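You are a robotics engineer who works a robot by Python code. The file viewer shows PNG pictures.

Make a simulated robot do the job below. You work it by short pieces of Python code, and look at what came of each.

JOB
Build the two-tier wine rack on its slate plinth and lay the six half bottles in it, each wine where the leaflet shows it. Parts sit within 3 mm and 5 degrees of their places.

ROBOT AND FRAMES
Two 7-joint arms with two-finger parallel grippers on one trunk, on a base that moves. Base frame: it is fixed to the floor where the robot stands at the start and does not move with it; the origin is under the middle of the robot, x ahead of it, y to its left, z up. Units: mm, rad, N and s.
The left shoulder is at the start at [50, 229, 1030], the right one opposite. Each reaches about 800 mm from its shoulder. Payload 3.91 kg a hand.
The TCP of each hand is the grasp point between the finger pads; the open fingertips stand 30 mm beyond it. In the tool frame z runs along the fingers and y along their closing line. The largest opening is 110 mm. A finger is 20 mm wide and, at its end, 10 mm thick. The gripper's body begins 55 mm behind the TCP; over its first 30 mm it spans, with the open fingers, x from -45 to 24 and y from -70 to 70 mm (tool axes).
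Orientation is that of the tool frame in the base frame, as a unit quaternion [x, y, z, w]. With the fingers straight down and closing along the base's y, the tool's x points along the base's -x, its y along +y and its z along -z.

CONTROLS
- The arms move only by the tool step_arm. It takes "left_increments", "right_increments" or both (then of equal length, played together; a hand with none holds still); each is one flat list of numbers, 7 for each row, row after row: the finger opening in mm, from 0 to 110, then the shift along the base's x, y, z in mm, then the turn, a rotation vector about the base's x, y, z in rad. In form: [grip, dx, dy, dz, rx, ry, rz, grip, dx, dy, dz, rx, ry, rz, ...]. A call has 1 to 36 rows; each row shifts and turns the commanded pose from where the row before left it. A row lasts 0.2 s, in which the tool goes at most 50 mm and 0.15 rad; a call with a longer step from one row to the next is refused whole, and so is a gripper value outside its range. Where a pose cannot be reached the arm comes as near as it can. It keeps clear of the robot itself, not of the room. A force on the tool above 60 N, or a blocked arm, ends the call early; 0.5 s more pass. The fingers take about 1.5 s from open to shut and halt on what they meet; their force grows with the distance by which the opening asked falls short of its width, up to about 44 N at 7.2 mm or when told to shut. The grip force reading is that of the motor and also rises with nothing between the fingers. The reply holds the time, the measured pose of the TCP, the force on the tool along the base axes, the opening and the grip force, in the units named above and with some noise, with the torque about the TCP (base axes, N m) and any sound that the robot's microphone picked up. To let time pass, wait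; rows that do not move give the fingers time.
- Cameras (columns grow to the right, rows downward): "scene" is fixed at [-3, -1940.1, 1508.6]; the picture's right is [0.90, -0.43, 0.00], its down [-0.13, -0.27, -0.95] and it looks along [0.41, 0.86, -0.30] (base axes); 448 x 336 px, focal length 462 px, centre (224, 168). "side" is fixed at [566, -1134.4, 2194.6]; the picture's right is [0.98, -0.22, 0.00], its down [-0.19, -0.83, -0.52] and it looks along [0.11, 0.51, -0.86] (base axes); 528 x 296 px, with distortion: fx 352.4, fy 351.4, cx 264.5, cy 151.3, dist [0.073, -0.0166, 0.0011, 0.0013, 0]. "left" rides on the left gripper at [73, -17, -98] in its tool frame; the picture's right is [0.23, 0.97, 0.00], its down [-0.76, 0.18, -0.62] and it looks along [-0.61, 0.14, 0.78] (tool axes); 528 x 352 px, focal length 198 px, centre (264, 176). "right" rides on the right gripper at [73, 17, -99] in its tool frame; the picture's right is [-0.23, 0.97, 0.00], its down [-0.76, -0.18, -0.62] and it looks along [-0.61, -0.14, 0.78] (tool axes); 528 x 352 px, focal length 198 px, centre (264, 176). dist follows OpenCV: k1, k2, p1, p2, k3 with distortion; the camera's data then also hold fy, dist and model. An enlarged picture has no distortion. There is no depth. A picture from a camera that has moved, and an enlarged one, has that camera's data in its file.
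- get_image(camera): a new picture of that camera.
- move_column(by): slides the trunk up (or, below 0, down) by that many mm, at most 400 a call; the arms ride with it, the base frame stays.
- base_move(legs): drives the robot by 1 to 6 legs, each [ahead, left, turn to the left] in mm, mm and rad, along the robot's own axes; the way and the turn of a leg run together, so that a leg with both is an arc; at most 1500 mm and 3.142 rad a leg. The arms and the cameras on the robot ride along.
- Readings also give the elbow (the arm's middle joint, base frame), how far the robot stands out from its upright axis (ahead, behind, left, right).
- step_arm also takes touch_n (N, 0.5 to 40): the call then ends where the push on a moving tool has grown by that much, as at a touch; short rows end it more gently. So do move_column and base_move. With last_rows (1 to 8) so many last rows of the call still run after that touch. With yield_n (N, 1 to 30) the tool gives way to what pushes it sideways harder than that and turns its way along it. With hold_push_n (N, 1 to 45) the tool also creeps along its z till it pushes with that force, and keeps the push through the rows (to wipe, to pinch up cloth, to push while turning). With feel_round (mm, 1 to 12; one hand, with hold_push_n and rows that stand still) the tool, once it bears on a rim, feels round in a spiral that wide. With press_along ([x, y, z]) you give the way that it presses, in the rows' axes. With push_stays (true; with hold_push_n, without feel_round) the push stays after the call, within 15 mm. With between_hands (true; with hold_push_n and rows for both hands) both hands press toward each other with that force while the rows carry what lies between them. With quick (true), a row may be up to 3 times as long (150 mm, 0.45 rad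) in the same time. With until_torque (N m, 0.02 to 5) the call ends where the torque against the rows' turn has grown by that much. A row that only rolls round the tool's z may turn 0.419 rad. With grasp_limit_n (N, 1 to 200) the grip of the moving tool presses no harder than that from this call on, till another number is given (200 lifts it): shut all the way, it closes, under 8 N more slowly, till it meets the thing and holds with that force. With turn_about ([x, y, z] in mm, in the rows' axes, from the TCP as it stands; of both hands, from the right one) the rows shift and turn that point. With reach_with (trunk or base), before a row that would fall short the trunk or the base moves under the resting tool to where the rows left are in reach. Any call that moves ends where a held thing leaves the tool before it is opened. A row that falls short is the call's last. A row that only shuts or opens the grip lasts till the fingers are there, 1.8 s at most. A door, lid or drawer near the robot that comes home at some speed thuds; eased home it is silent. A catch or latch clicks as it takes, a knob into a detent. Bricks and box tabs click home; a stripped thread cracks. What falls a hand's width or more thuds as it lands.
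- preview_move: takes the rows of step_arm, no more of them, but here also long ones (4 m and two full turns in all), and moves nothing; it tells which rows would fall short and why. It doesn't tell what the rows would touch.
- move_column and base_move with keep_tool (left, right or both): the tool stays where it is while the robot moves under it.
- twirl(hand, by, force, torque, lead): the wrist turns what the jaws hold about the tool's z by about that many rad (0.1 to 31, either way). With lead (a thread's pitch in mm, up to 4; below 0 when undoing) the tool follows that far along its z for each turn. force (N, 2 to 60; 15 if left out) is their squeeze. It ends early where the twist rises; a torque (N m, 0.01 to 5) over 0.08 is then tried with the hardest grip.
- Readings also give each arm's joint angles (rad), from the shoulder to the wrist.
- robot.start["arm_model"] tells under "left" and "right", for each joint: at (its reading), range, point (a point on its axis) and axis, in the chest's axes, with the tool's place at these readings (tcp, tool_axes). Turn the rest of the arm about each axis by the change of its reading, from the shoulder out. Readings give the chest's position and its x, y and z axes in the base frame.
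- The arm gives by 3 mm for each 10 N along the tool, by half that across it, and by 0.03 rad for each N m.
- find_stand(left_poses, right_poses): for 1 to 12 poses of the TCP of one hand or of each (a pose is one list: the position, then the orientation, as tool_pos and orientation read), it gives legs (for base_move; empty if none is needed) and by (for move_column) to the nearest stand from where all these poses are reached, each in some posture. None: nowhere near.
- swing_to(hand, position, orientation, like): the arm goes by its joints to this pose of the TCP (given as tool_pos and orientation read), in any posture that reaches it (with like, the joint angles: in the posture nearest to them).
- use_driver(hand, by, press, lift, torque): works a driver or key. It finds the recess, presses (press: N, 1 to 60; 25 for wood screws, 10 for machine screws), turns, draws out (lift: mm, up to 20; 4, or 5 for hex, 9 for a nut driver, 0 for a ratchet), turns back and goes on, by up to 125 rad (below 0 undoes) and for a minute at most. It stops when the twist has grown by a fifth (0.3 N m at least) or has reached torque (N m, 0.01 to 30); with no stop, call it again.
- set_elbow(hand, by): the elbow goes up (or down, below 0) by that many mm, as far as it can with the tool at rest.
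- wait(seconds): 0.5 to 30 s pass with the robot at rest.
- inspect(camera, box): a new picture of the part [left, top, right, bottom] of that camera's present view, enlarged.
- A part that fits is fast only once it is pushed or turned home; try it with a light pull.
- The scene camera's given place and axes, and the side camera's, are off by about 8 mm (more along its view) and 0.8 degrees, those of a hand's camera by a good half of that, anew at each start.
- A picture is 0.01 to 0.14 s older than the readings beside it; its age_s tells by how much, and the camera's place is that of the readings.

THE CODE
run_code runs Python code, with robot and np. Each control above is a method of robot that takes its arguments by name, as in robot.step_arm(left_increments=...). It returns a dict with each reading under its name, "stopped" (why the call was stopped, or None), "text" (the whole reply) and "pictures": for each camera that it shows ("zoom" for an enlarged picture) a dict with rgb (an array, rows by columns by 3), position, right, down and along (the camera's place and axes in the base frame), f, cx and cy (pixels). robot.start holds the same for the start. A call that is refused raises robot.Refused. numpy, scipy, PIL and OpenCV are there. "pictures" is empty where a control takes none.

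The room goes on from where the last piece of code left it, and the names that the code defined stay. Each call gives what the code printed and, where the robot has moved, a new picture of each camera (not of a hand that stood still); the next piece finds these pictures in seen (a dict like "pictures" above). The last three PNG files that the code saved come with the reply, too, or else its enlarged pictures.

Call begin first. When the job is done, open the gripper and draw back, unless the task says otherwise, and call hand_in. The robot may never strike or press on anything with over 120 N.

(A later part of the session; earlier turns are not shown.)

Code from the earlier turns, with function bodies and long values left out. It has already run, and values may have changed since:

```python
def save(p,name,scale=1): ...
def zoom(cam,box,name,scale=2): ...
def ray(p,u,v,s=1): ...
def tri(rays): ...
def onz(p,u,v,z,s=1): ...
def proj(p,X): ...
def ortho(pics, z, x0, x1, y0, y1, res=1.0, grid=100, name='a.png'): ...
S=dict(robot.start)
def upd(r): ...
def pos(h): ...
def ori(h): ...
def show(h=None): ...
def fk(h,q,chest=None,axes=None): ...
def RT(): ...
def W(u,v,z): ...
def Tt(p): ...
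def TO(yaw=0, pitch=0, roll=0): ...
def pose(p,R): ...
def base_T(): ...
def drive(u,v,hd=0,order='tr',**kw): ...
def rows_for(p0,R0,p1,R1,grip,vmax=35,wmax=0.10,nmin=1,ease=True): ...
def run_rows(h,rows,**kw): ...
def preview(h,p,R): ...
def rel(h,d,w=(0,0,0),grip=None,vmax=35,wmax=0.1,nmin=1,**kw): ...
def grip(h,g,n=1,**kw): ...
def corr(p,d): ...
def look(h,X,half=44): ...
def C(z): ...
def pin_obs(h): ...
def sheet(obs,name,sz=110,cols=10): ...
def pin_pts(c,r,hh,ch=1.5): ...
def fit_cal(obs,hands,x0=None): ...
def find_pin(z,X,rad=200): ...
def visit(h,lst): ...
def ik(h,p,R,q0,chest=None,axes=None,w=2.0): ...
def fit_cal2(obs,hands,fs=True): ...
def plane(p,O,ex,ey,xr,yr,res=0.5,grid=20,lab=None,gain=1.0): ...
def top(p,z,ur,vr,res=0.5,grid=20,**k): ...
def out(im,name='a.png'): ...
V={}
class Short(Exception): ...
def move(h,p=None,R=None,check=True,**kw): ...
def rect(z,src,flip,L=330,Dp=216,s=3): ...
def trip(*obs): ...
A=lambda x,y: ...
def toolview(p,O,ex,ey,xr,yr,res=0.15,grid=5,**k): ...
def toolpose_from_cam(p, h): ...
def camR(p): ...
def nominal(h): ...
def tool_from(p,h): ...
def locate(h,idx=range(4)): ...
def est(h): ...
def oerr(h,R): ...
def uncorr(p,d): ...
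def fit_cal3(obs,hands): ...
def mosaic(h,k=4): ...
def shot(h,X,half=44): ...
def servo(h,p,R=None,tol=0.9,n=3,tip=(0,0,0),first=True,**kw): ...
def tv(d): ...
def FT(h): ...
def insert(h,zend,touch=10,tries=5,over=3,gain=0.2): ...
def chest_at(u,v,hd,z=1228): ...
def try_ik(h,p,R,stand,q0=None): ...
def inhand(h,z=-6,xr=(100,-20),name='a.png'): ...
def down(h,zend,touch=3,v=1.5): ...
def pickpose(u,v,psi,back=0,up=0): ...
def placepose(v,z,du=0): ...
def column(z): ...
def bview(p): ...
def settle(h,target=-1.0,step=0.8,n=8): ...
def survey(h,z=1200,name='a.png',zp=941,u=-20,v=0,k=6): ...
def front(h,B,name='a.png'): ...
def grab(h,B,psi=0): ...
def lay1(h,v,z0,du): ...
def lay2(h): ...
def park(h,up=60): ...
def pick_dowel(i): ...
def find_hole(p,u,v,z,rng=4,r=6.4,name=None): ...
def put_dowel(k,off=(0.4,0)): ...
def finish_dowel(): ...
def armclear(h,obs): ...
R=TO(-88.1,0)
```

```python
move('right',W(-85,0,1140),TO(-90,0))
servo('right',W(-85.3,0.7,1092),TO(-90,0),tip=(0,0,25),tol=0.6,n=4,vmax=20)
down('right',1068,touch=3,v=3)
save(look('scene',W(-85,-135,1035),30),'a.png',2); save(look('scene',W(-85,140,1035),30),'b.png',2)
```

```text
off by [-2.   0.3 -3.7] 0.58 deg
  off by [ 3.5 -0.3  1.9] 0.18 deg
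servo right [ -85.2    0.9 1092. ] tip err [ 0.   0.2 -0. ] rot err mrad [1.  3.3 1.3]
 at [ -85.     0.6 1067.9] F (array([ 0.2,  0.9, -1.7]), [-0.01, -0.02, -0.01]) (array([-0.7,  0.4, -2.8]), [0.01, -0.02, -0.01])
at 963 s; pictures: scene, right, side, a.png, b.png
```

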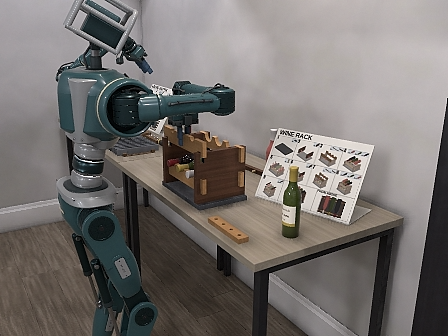

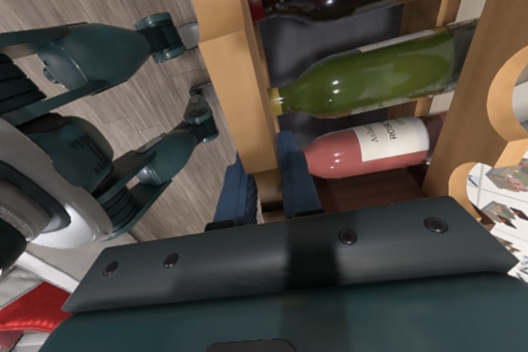

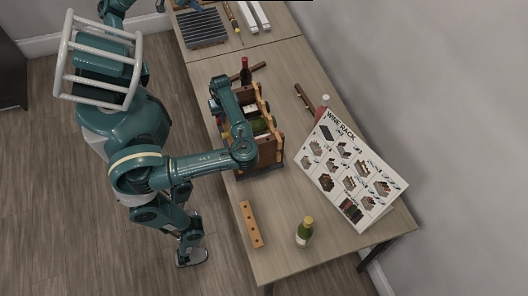

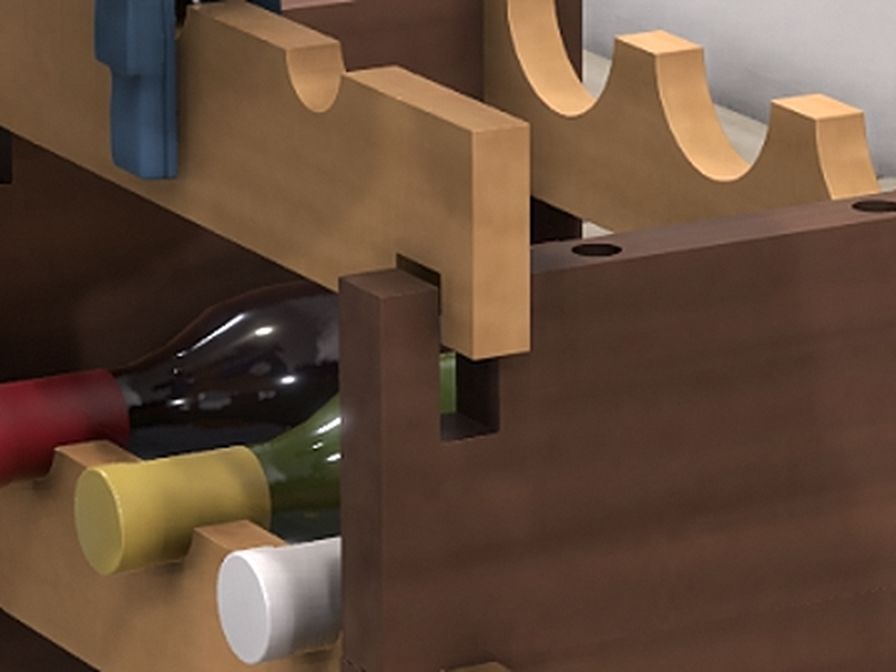

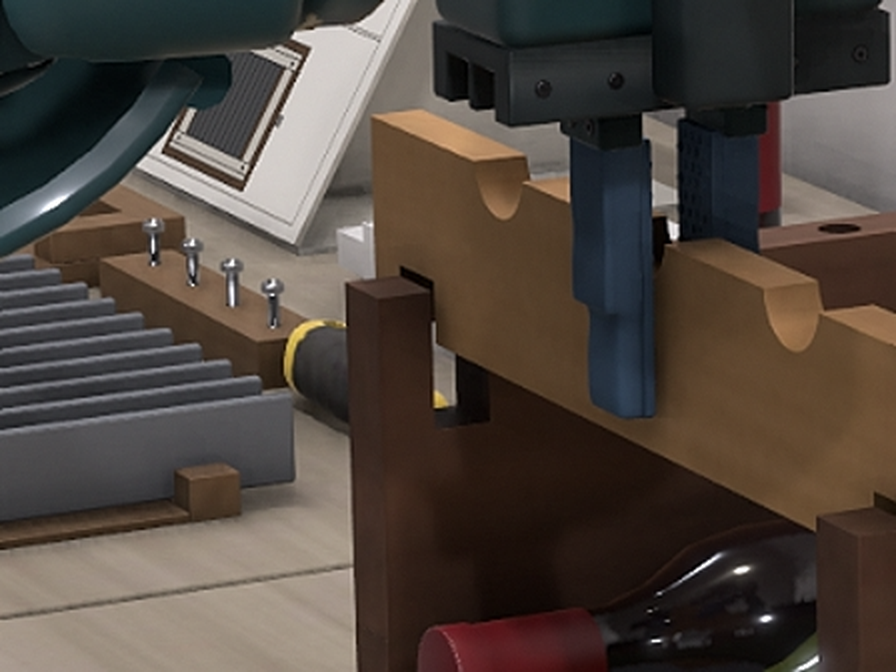

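```python
for i in range(3):
    down('right',1021,touch=5)
    z=est('right')[0][2]
    if z<1028 or z>1062: break
save(look('scene',W(-85,-135,1030),30),'a.png',2); save(look('scene',W(-85,140,1030),30),'b.png',2)
```

```text
STOPPED stopped in row 20 (right hand): the force on the tool changed by as much as was asked; the commanded pose now lies on the row's line, as far along as the tool got
 at [ -86.     0.3 1043. ] F (array([-0.7, -0.1, -2. ]), [0.01, -0.03, 0.0]) (array([-3.2,  0.6, -0.7]), [-0.04, -0.02, -0.05])
STOPPED stopped in row 15 (right hand): the force on the tool changed by as much as was asked; the commanded pose now lies on the row's line, as far along as the tool got
 at [ -84.9    1.4 1025.6] F (array([ 0. ,  0.3, -2.4]), [-0.0, -0.03, 0.17]) (array([-1.1,  0. , -2.8]), [0.03, -0.05, 0.13])
at 972 s; pictures: scene, right, side, a.png, b.png
```

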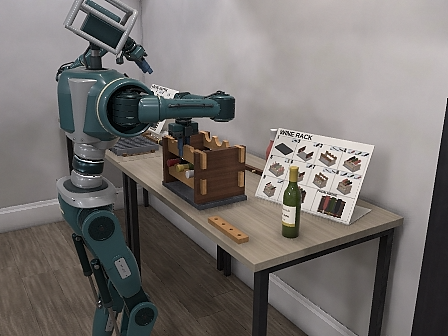

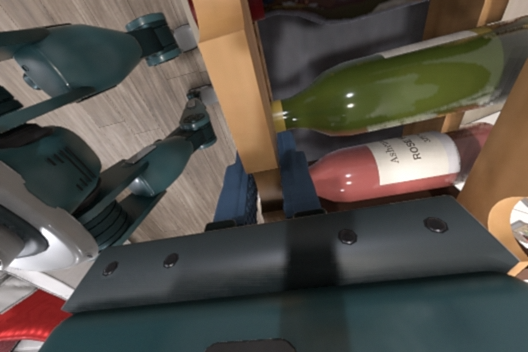

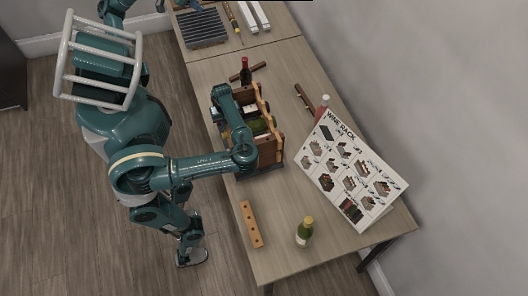

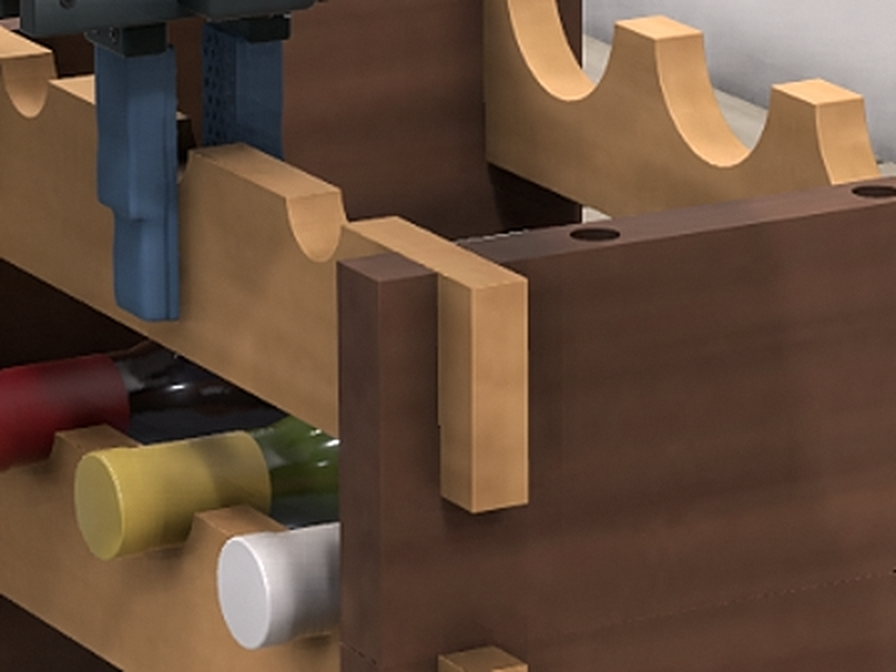

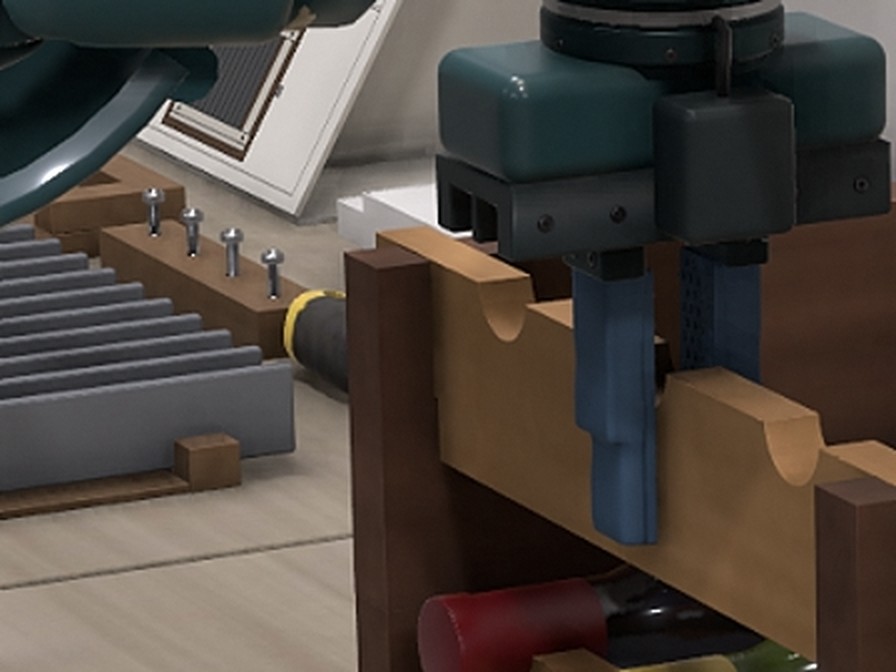

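```python
rel('right',[0,0,-1]); grip('right',34); upd(robot.wait(seconds=0.5)); rel('right',[0,0,80],vmax=20)
move('right',W(-60,-200,1220),TO(-120,0),grip=82); move('right',W(-60,-300,1220),TO(-180,0))
drive(-600,-228,0); print(Tt(pos('left')),Tt(pos('right')))
B=(58.5,-500.4)
move('right',W(-150,B[1],1235),TO(0,20,180))
column(1040); print(Tt(pos('left')),Tt(pos('right')))
p,R=pickpose(*B,0,back=130,up=60); move('right',p,R)
p,R=pickpose(*B,0,back=110,up=15); move('right',p,R,vmax=20)
p,R=pickpose(*B,0,back=75); servo('right',p,R,vmax=20); show('right')
V['t']=front('right',B)
```

```text
off by [-1.3 -1.   5. ] 0.27 deg
  off by [ 2.4  1.3 -3.2] 0.36 deg
base [-601. -224.    0.] None
[-224.1  202.7 1307.9] [-203.6 -486.  1217.5]
chest 1042.1 None
[-225.6  202.9 1097.3] [-149.8 -499.4 1024.2]
  off by [ 1.4 -0.1 -4.3] 0.38 deg
servo right [ -25.2 -500.6  925.5] tip err [-0.  -0.2 -0.5] rot err mrad [-1.7 -3.5  2. ]
right p [ 722.8 -767.8  926.1] x [0.495, 0.059, 0.867] z [0.861, 0.101, -0.498] F [0.4, 0.5, 0.1] M [0.03, -0.02, 0.0] open 81.8 gf 0.1 
   q [1.599, 1.108, -1.684, 2.004, -2.583, 0.951, 1.278] elb [385.3, -1031.0, 1047.3]
t 994.2 base [119.7, -559.8, 0.115] chest [121.9, -559.6, 1043.5] out [604.0, 295.0, 600.0, 562.0] stopped None
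cam [ -70.8 -515.6 1033.1]
at 994 s; pictures: scene, right, left, side, a.png
```

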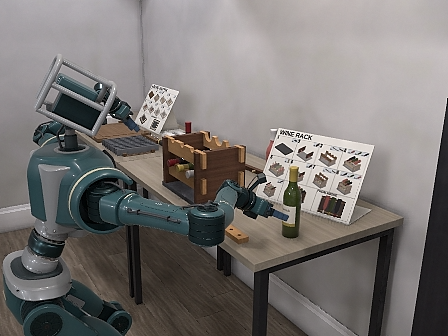

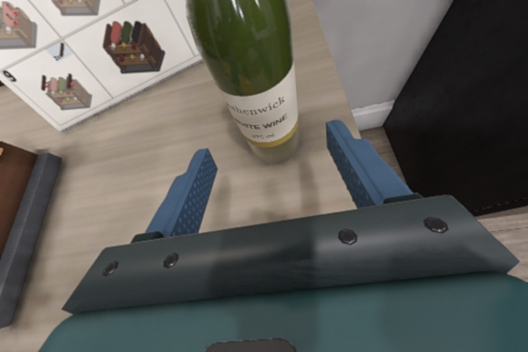

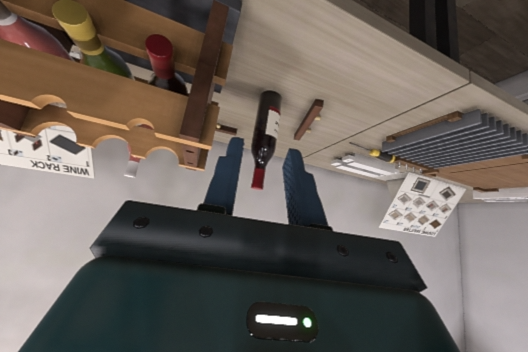

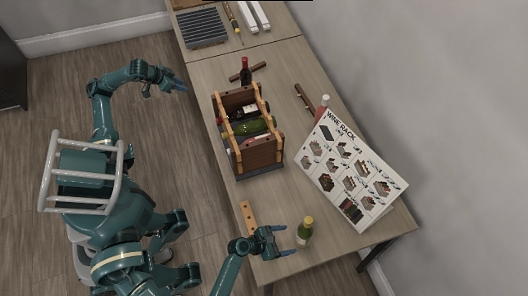

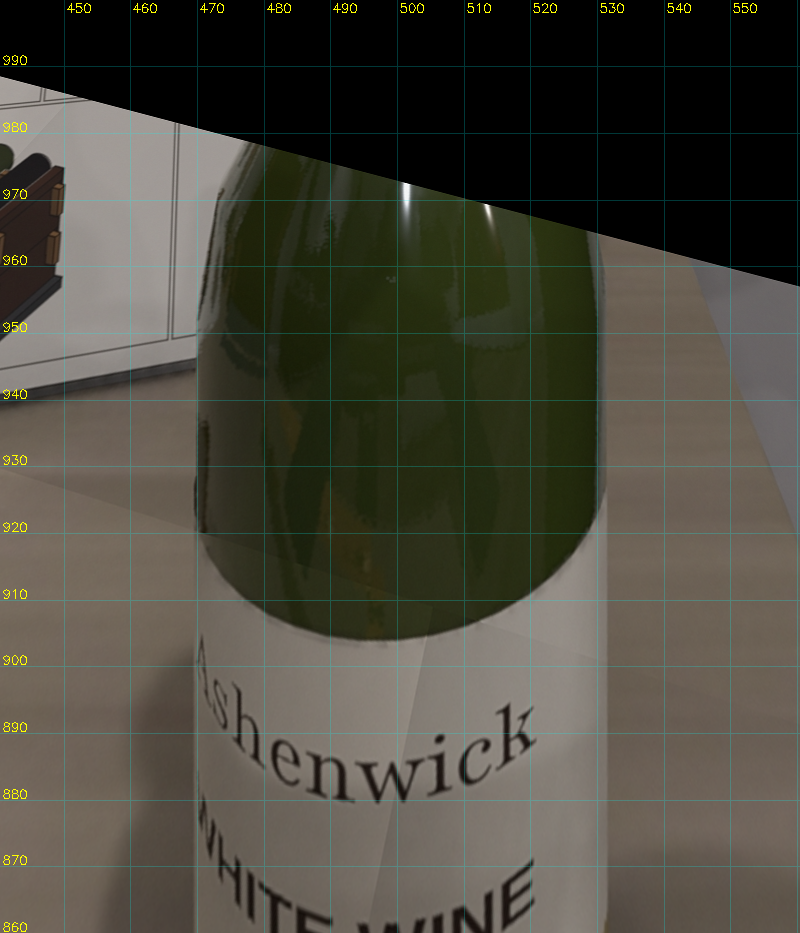

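```python
dh=grab('right',(58.7,-501.2))
V['g7']=mosaic('right',4)
rel('right',tv([-30,10,50]),vmax=20)
column(1260); print(Tt(pos('right')))
move('right',W(-100,-470,1230),TO(0,20,180),vmax=25,wmax=0.08)
move('right',W(-100,-440,1230),TO(0,15,90)); move('right',W(-100,-380,1220),TO(0,30,0)); show('right')
V['g8']=mosaic('right',4); out(np.vstack([bview(V['g7']),bview(V['g8'])]),'a.png')
```

```text
servo right [  49.7 -500.3  926.6] tip err [-0.4  0.9  0.6] rot err mrad [-1.1 -3.6  1.5]
axis point [  58.4 -500.4  922.7] (array([ 0.3,  1.7, -0.1]), [0.06, -0.08, 0.02]) 59.7 43.8
(array([ 0.2, -1.2, -6.4]), [-0.01, 0.05, 0.03])
chest 1257.3 None
[  21.4 -488.8 1214.5]
  off by [-0.1 -1.3  3.3] 0.31 deg
right p [ 635.8 -658.3 1219.7] x [-0.861, -0.105, -0.497] z [0.494, 0.055, -0.868] F [0.0, 0.6, -6.1] M [-0.01, 0.09, 0.01] open 59.7 gf 43.6 
   q [1.937, 0.75, -1.599, 1.922, -1.724, 1.487, -1.967] elb [446.4, -949.7, 1344.2]
t 1020.6 base [119.6, -559.8, 0.115] chest [122.1, -559.2, 1258.0] out [522.0, 295.0, 600.0, 485.0] stopped None
at 1021 s; pictures: scene, right, left, side, a.png
```

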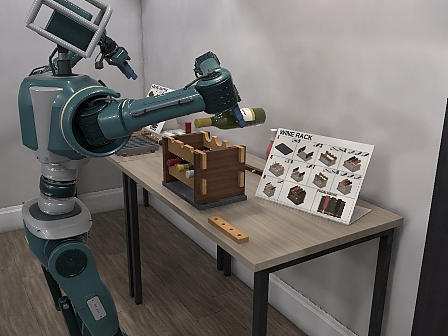

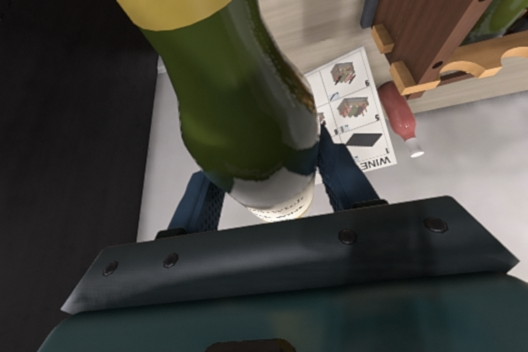

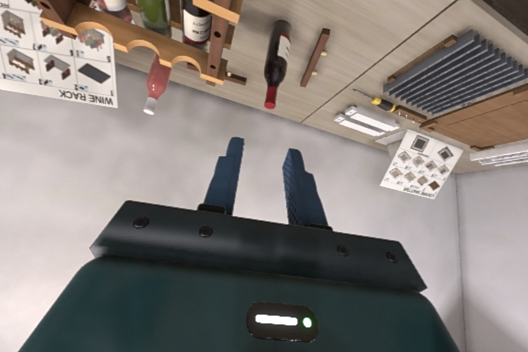

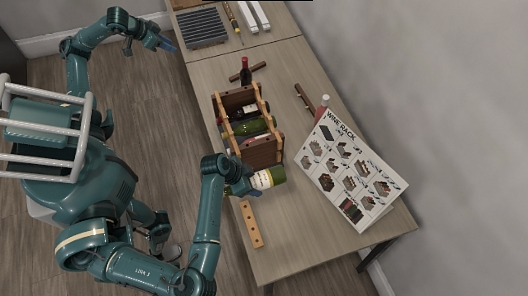

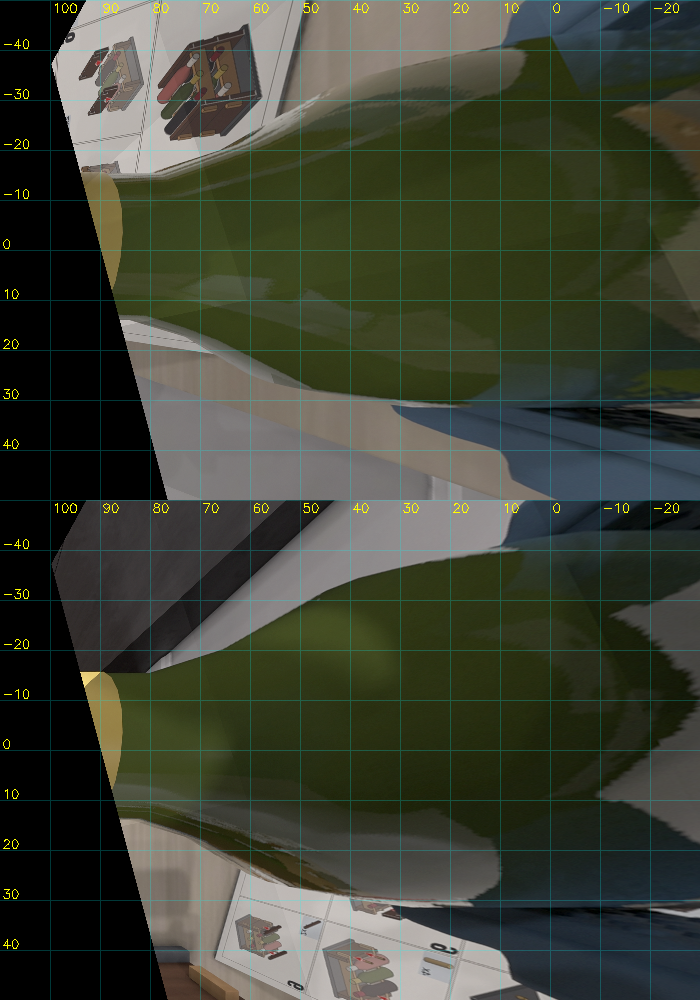

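```python
drive(-530,0,0)
lay1('right',0.8,1041,-2.4)
save(look('scene',W(0,0,1045),48),'b.png',2)
lay2('right')
V['t']=survey('right',1260,u=-50,v=-10,zp=1041)
```

```text
base [-526.9    6.4   -0. ] None
servo right [  17.     0.9 1094.4] tip err [-0.8  0.1 -0.2] rot err mrad [-1.7 -2.6 -0.2]
 at [  16.     1.3 1066.3] F (array([-0.4, -0.4, -6.6]), [-0.01, 0.09, 0.0]) (array([-0.5, -1. , -6.7]), [-0.02, 0.1, -0.01])
servo right [  18.2    1.1 1065.2] tip err [ 0.4  0.3 -0.4] rot err mrad [-1.8 -2.6 -0. ]
 at [  17.6   -0.2 1053.2] F (array([-0.1,  0.8, -5.7]), [-0.01, 0.07, 0.06]) (array([-0.5,  2.3, -6.6]), [0.05, 0.06, 0.09])
   [  22.5   -0.2 1044.6] [-0.7  1.4 -7.3] [0.03, 0.11, 0.11]
   [  22.6   -0.2 1044.6] [-0.   1.5 -6.6] [-0.01, 0.08, 0.11]
   [  23.5    0.4 1044.1] [ 0.2  0.5 -6.3] [-0.02, 0.06, 0.11]
   [  23.4    0.2 1042.8] [ 1.6  1.7 -5.4] [0.0, 0.0, 0.08]
   [  23.4    0.2 1042.7] [-0.1  1.4 -3.2] [0.01, 0.05, 0.05]
   [  23.6    0.2 1042.7] [-1.8  1.7 -0.3] [0.01, 0.07, -0.01]
64.7 (array([ 0.3, -0.4,  0. ]), [-0.01, -0.04, 0.02])
(array([ 0.8,  0.1, -0.4]), [0.01, -0.02, -0.01])
cam [-112.8    3.8 1360. ]
at 1048 s; pictures: scene, right, left, side, b.png, a.png
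```

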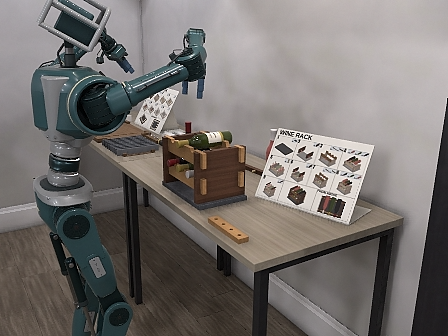

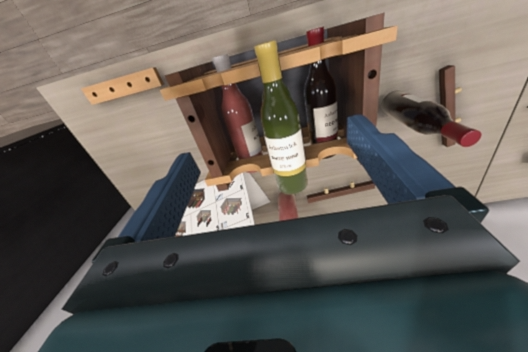

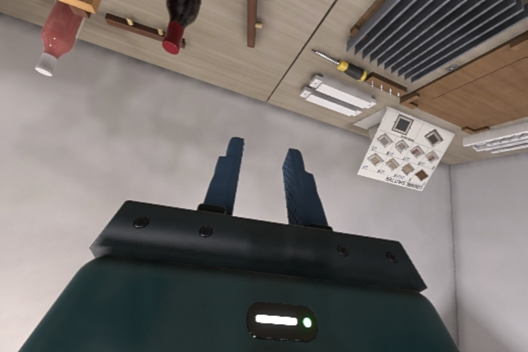

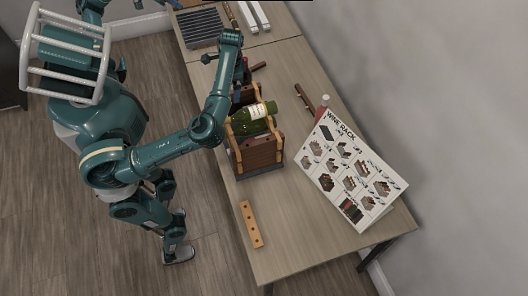

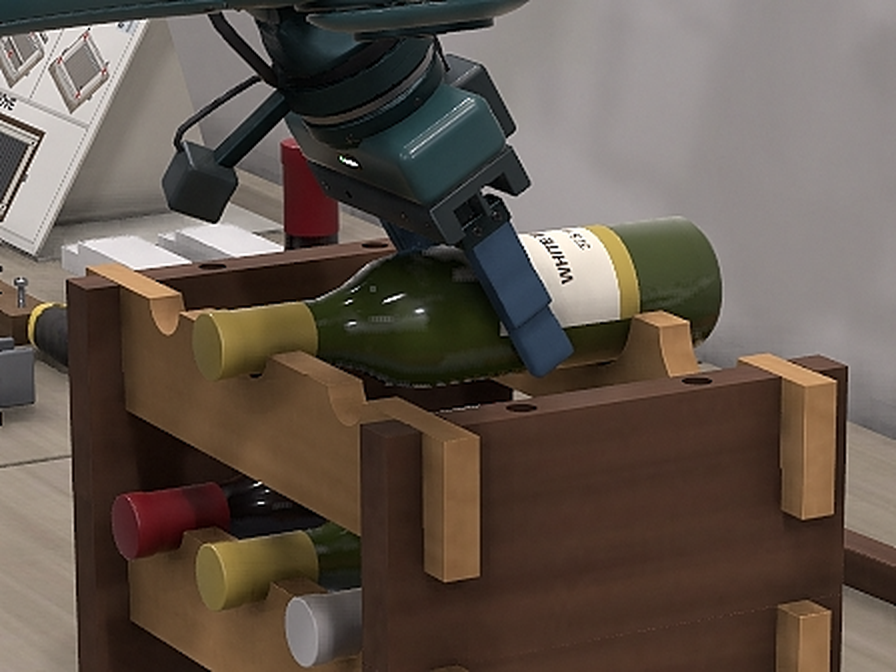

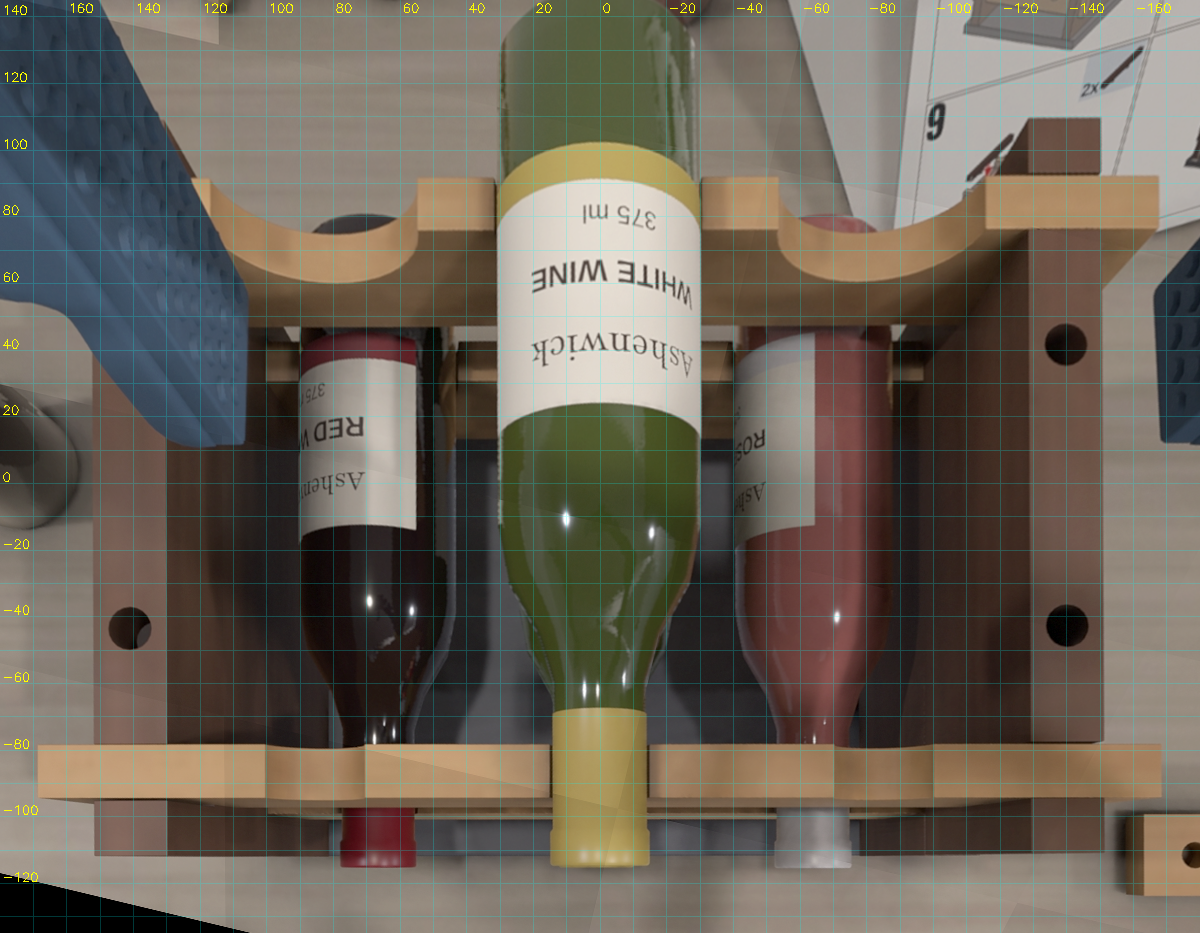

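```python
move('right',W(-100,-250,1280),TO(0,20)); park('right')
move('left',W(-60,300,1240),TO(20,10),grip=82); move('left',W(-40,300,1230),TO(100,0)); move('left',W(-40,300,1230),TO(180,0))
drive(-575,23,0); print(Tt(pos('left')),Tt(pos('right')))
B=(87.3,291.0)
move('left',W(-120,B[1],1235),TO(0,20,180))
column(1040); print(Tt(pos('left')),Tt(pos('right')))
p,R=pickpose(*B,0,back=130,up=60); move('left',p,R)
p,R=pickpose(*B,0,back=110,up=15); move('left',p,R,vmax=20)
p,R=pickpose(*B,0,back=75); servo('left',p,R,vmax=20); show('left')
V['t']=front('left',B)
```

```text
off by [-3.1  0.1 -0.5] 0.21 deg
  off by [ 3.  -0.8  1.4] 0.25 deg
base [-571.8   23.2   -0.1] None
[ -87.8  317.5 1227.9] [-197.  -408.5 1319.6]
chest 1040.5 None
[-119.9  291.2 1018.5] [-195.9 -408.  1102. ]
servo left [  3.8 291.  925.8] tip err [ 0.2  0.  -0.2] rot err mrad [-3.4 -0.2  0.3]
left p [661.2  21.8 926.8] x [0.496, 0.06, 0.866] z [0.861, 0.097, -0.5] F [0.5, 0.3, 0.9] M [0.03, 0.06, 0.02] open 82.0 gf 0.0 
   q [1.67, 1.082, -1.754, 1.997, -2.566, 0.951, 1.309] elb [276.4, 203.6, 1051.0]
t 1073.3 base [120.3, -310.6, 0.113] chest [119.2, -312.2, 1040.0] out [607.0, 295.0, 559.0, 599.0] stopped None
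cam [ -45.1  309.4 1049.3]
at 1073 s; pictures: scene, right, left, side, a.png
```

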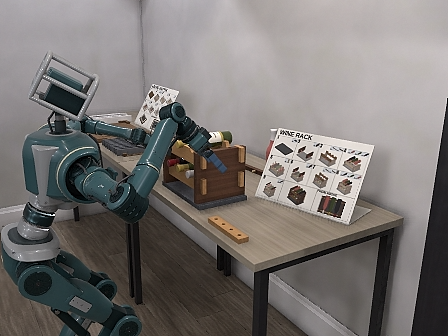

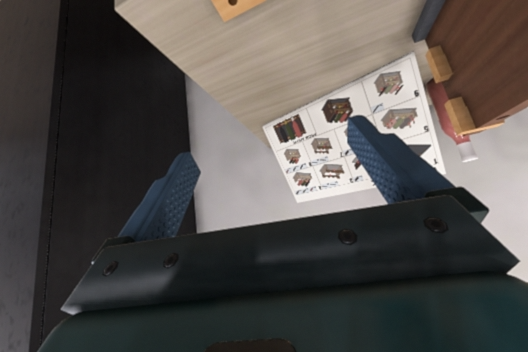

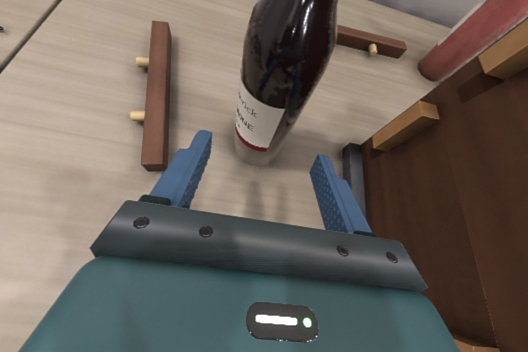

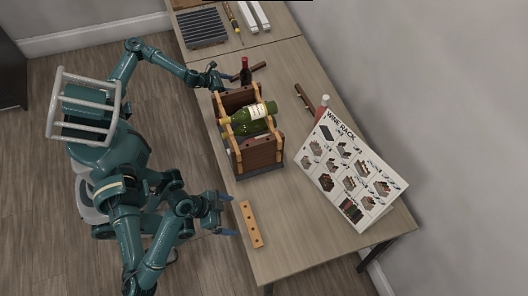

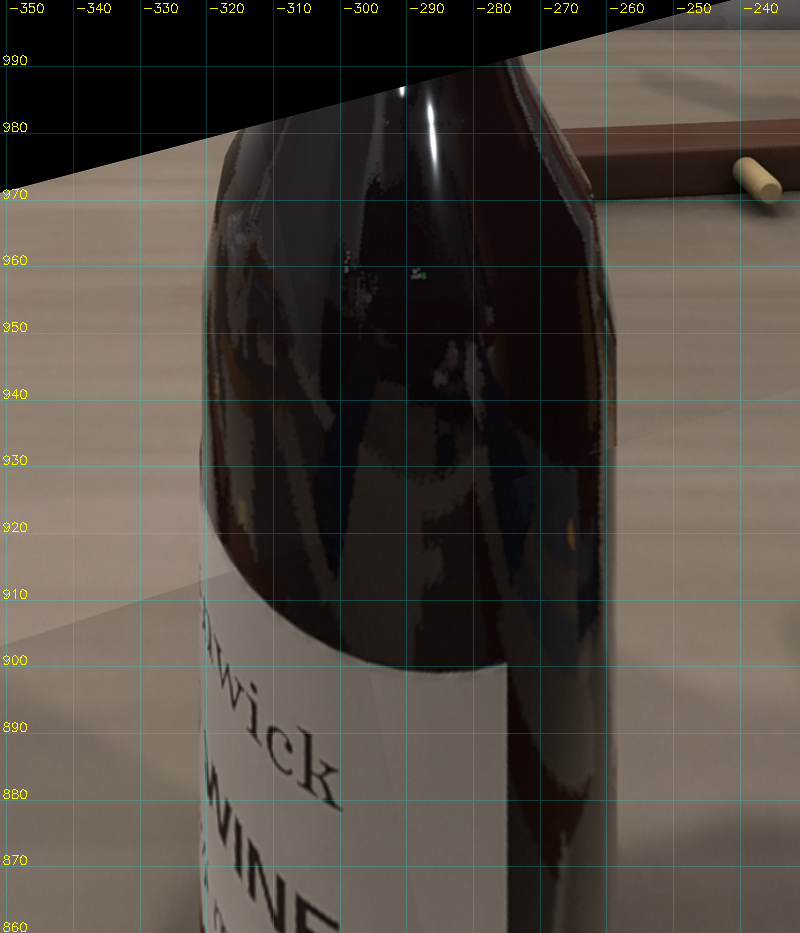

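```python
dh=grab('left',(87.3,290.8))
V['g9']=mosaic('left',4)
rel('left',tv([-30,20,50]),vmax=20)
column(1260); print(Tt(pos('left')))
move('left',W(-70,330,1250),TO(0,20,180),vmax=25,wmax=0.08)
move('left',W(-70,310,1250),TO(0,15,-90)); move('left',W(-70,200,1230),TO(0,30,0)); show('left')
V['g10']=mosaic('left',4); out(np.vstack([bview(V['g9']),bview(V['g10'])]),'a.png')
```

```text
off by [-1.5 -2.3 -1.4] 0.25 deg
servo left [ 79.3 290.8 926.2] tip err [ 0.7 -0.   0.2] rot err mrad [-2.6  0.4  0.1]
axis point [ 88.4 291.2 921.7] (array([-1.9,  1.4,  0.4]), [0.06, 0.07, -0.02]) 59.6 44.1
(array([ 0.7, -0.6, -6.5]), [-0.02, 0.07, -0.03])
chest 1260.0 None
[  48.2  312.8 1219.7]
left p [ 599.   -77.2 1231.3] x [-0.863, -0.096, -0.495] z [0.493, 0.05, -0.869] F [-0.2, 0.6, -6.8] M [-0.05, 0.1, -0.01] open 59.6 gf 43.5 
   q [1.998, 0.799, -1.651, 1.904, -1.677, 1.452, -2.03] elb [330.6, 150.8, 1353.0]
t 1097.7 base [120.3, -310.6, 0.113] chest [119.1, -312.1, 1259.4] out [527.0, 295.0, 499.0, 599.0] stopped None
at 1098 s; pictures: scene, right, left, side, a.png
```

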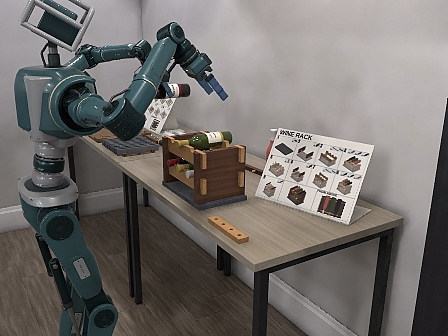

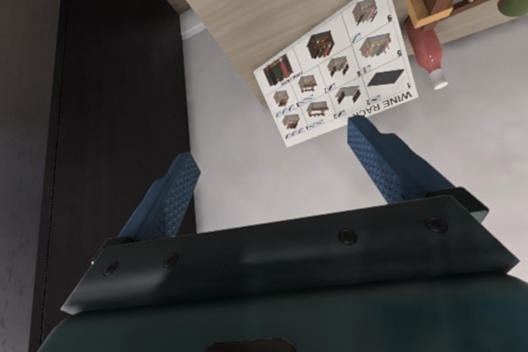

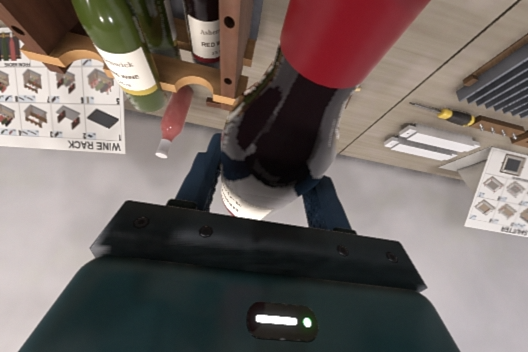

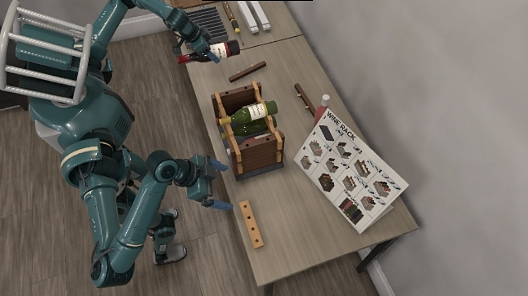

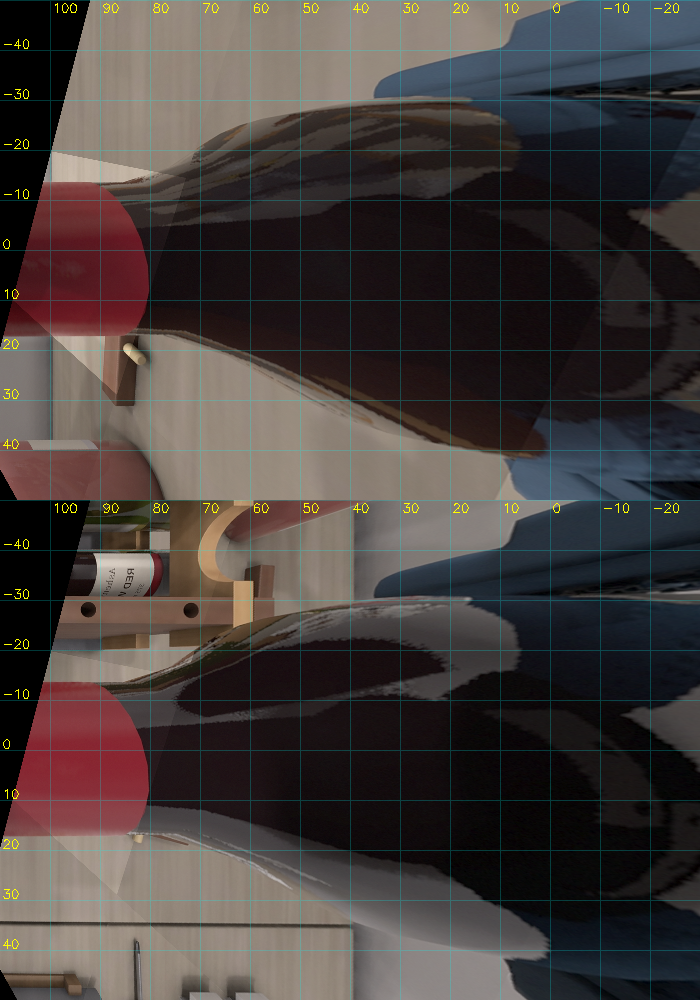

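```python
drive(-520,-50,0)
move('left',W(20,-84,1230),TO(0,30,0),vmax=25)
lay1('left',-84.5+0.6,1041,-2.4)
save(look('scene',W(0,-85,1045),48),'b.png',2)
lay2('left')
V['t']=survey('left',1260,u=-42,v=10,zp=1041)
```

```text
base [-521.3  -48.8   -0.3] None
servo left [  18.   -83.9 1094.3] tip err [ 0.2  0.  -0.4] rot err mrad [-3.7  1.9 -3.1]
 at [  19.2  -83.8 1065.6] F (array([ 0.1, -0.3, -7.1]), [-0.03, 0.08, 0.02]) (array([-0.1,  0.2, -7.2]), [0.0, 0.13, 0.02])
servo left [  17.8  -84.7 1066.1] tip err [ 0.  -0.8  0.4] rot err mrad [-3.7  3.1 -3. ]
 at [  18.   -84.7 1054.1] F (array([-0.2,  0.2, -5.9]), [0.02, 0.09, 0.03]) (array([ 0.3,  0.4, -6.9]), [0.01, 0.08, 0.0])
   [  23.1  -84.8 1045.5] [-0.3 -0.2 -6.4] [-0.01, 0.13, 0.02]
   [  22.2  -84.3 1043.4] [ 0.3 -0.3 -6.6] [-0.02, 0.08, 0.01]
   [  22.2  -84.  1044.6] [-0.3  0.1 -6.4] [-0.02, 0.09, 0.03]
   [  21.8  -83.7 1042.6] [ 0.5 -1.2 -6.2] [0.0, 0.1, 0.03]
   [  21.7  -83.7 1042.5] [ 1.5 -1.9 -2.2] [-0.0, 0.14, 0.09]
   [  21.6  -83.7 1042.5] [ 1.  -2.  -1.5] [0.0, 0.09, 0.08]
   [  21.7  -83.9 1041.8] [ 2.5 -2.6  0.2] [0.01, 0.17, 0.09]
64.4 (array([-1. , -0.2,  0.1]), [-0.03, -0.01, 0.0])
(array([ 0.2,  0.1, -0.5]), [0.0, 0.0, 0.04])
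  off by [-2.3 -1.9  2. ] 0.56 deg
cam [-117.5  -12.1 1371.4]
at 1132 s; pictures: scene, right, left, side, b.png, a.png
```

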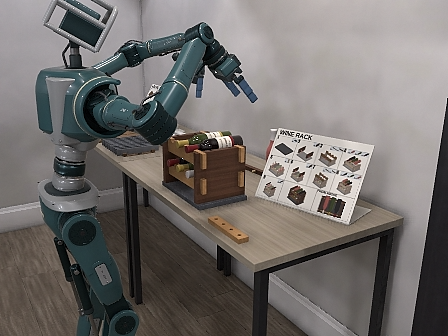

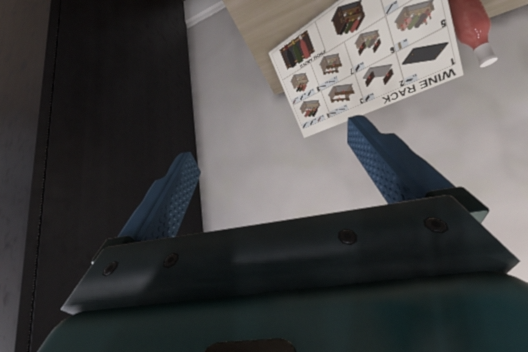

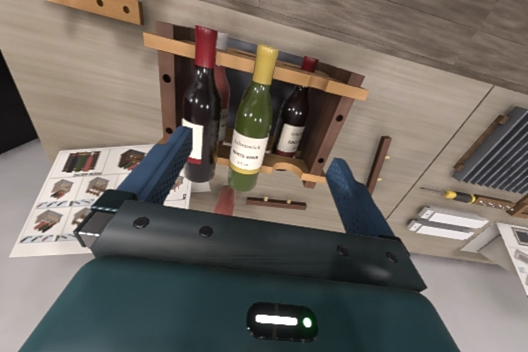

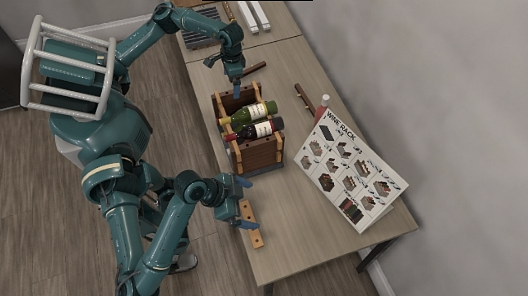

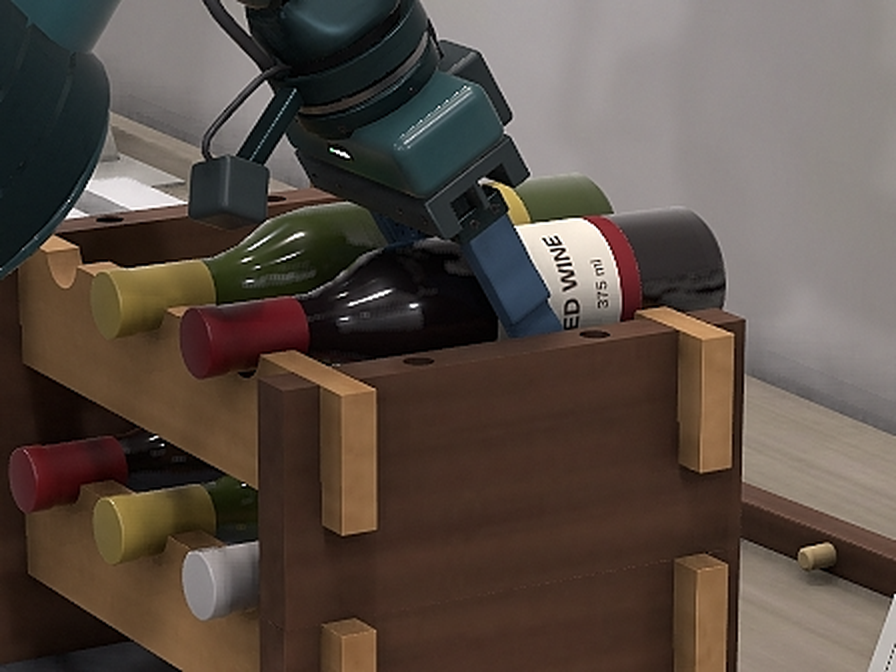

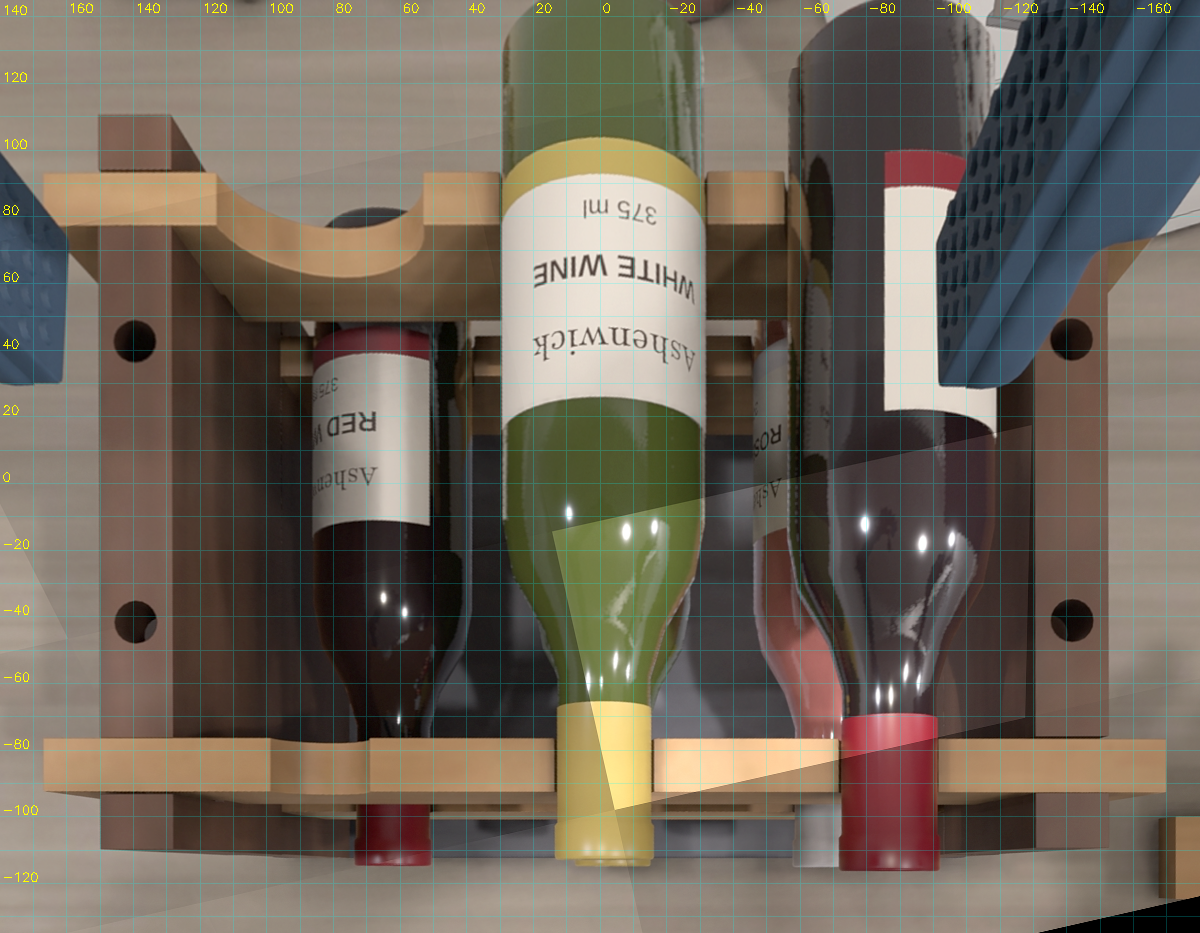

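```python
for st in [(-340,150,-20,1230),(-340,100,-20,1200),(-330,50,-10,1200)]:
  for psi in [-50,-70]:
    q=np.array([1.9,0.6,-1.9,1.3,-1.5,1.3,0.5]); print('psi',psi)
    for b,u_ in [(80,200),(80,0),(0,0),(0,200)]:
        p,R=pickpose(341,-37,psi,back=b,up=u_); q=try_ik('left',p,R,st,q)
```

```text
psi -50
(-340, 150, -20, 1230) err 0.0 q [1.6, 0.72, -1.64, 1.68, -2.23, 0.63, 0.81] sh [-214.7  348.1 1230. ] el [  81.7  441.2 1236.8] wr [ 178.2  156.9 1221.1]
(-340, 150, -20, 1230) err 0.0 q [1.07, 0.61, -1.49, 1.44, -2.76, 0.41, 0.94] sh [-214.7  348.1 1230. ] el [  59.9  420.6 1103.9] wr [ 178.2  156.9 1021. ]
(-340, 150, -20, 1230) err 0.0 q [1.22, 0.34, -1.66, 1.02, -2.51, 0.25, 0.84] sh [-214.7  348.1 1230. ] el [  77.9  332.8 1126.5] wr [ 229.6   95.6 1021. ]
(-340, 150, -20, 1230) err 0.0 q [1.57, 0.47, -1.6, 1.29, -2.06, 0.57, 0.58] sh [-214.7  348.1 1230. ] el [  95.6  364.6 1229.3] wr [ 229.6   95.6 1221. ]
psi -70
(-340, 150, -20, 1230) err 0.0 q [1.49, 0.73, -1.48, 1.4, -1.31, 0.59, -0.37] sh [-214.7  348.1 1230. ] el [  79.8  445.5 1213. ] wr [ 254.4  200.9 1221.1]
(-340, 150, -20, 1230) err 0.0 q [1.04, 0.59, -1.32, 1.15, -1.19, 0.42, -0.88] sh [-214.7  348.1 1230. ] el [  58.2  415.5 1097.7] wr [ 254.4  200.9 1021.1]
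(-340, 150, -20, 1230) err 0.0 q [1.09, 0.28, -1.26, 0.75, -1.14, 0.5, -1.02] sh [-214.7  348.1 1230. ] el [  64.1  319.2 1096. ] wr [ 281.7  125.7 1021.1]
(-340, 150, -20, 1230) err 0.0 q [1.47, 0.45, -1.4, 1.08, -1.33, 0.64, -0.44] sh [-214.7  348.1 1230. ] el [  94.7  360.4 1204.2] wr [ 281.8  125.7 1221. ]
psi -50
(-340, 100, -20, 1200) err 0.0 q [1.71, 0.87, -1.69, 1.77, -2.07, 0.61, 0.69] sh [-214.7  298.1 1200. ] el [  63.   434.5 1228.6] wr [ 178.2  156.9 1221.1]
(-340, 100, -20, 1200) err 0.0 q [1.12, 0.79, -1.51, 1.6, -2.66, 0.41, 0.88] sh [-214.7  298.1 1200. ] el [  53.4  418.9 1099.8] wr [ 178.2  156.9 1021.1]
(-340, 100, -20, 1200) err 0.0 q [1.26, 0.53, -1.64, 1.24, -2.45, 0.3, 0.78] sh [-214.7  298.1 1200. ] el [  80.7  340.  1113.2] wr [ 229.6   95.6 1021. ]
(-340, 100, -20, 1200) err 0.0 q [1.59, 0.62, -1.54, 1.42, -1.98, 0.63, 0.49] sh [-214.7  298.1 1200. ] el [  89.5  361.2 1206.6] wr [ 229.6   95.6 1221. ]
psi -70
(-340, 100, -20, 1200) err 0.0 q [1.53, 0.86, -1.45, 1.47, -1.23, 0.67, -0.44] sh [-214.7  298.1 1200. ] el [  65.1  432.9 1194.1] wr [ 254.4  200.9 1221.1]
(-340, 100, -20, 1200) err 0.0 q [1.08, 0.76, -1.34, 1.29, -1.13, 0.45, -0.88] sh [-214.7  298.1 1200. ] el [  52.6  412.6 1090.6] wr [ 254.4  200.9 1021.1]
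(-340, 100, -20, 1200) err 0.0 q [1.14, 0.49, -1.35, 1.0, -1.13, 0.48, -0.9] sh [-214.7  298.1 1200. ] el [  72.2  331.5 1085.5] wr [ 281.7  125.7 1021. ]
(-340, 100, -20, 1200) err 0.0 q [1.53, 0.6, -1.43, 1.2, -1.26, 0.68, -0.45] sh [-214.7  298.1 1200. ] el [  90.5  355.9 1192.1] wr [ 281.8  125.7 1221. ]
psi -50
(-330, 50, -10, 1200) err 0.0 q [1.72, 0.74, -1.7, 1.69, -1.89, 0.53, 0.5] sh [-241.   266.8 1200. ] el [  28.7  417.5 1232.8] wr [ 178.2  156.9 1221. ]
(-330, 50, -10, 1200) err 0.0 q [1.16, 0.67, -1.55, 1.52, -2.41, 0.33, 0.6] sh [-241.   266.8 1200. ] el [  20.7  400.7 1099.3] wr [ 178.2  156.9 1021. ]
(-330, 50, -10, 1200) err 0.1 q [1.3, 0.4, -1.71, 1.16, -2.13, 0.22, 0.46] sh [-241.   266.8 1200. ] el [  54.2  319.5 1118.6] wr [ 229.6   95.6 1021. ]
(-330, 50, -10, 1200) err 0.0 q [1.62, 0.49, -1.58, 1.35, -1.8, 0.57, 0.31] sh [-241.   266.8 1200. ] el [  59.8  343.6 1213.1] wr [ 229.6   95.6 1221. ]
psi -70
(-330, 50, -10, 1200) err 0.0 q [1.47, 0.7, -1.34, 1.36, -1.17, 0.77, -0.59] sh [-241.   266.8 1200. ] el [  36.9  404.4 1180.3] wr [ 254.4  200.9 1221.1]
(-330, 50, -10, 1200) err 0.0 q [1.07, 0.59, -1.28, 1.17, -1.11, 0.59, -1.02] sh [-241.   266.8 1200. ] el [  20.1  381.  1076.1] wr [ 254.4  200.9 1021.1]
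(-330, 50, -10, 1200) err 0.0 q [1.13, 0.33, -1.28, 0.87, -1.11, 0.61, -1.05] sh [-241.   266.8 1200. ] el [  42.7  299.1 1077.5] wr [ 281.7  125.7 1021. ]
(-330, 50, -10, 1200) err 0.0 q [1.5, 0.44, -1.35, 1.09, -1.2, 0.77, -0.6] sh [-241.   266.8 1200. ] el [  63.1  328.5 1183.2] wr [ 281.8  125.7 1221. ]
at 1132 s; pictures: none, as the robot has not moved
```

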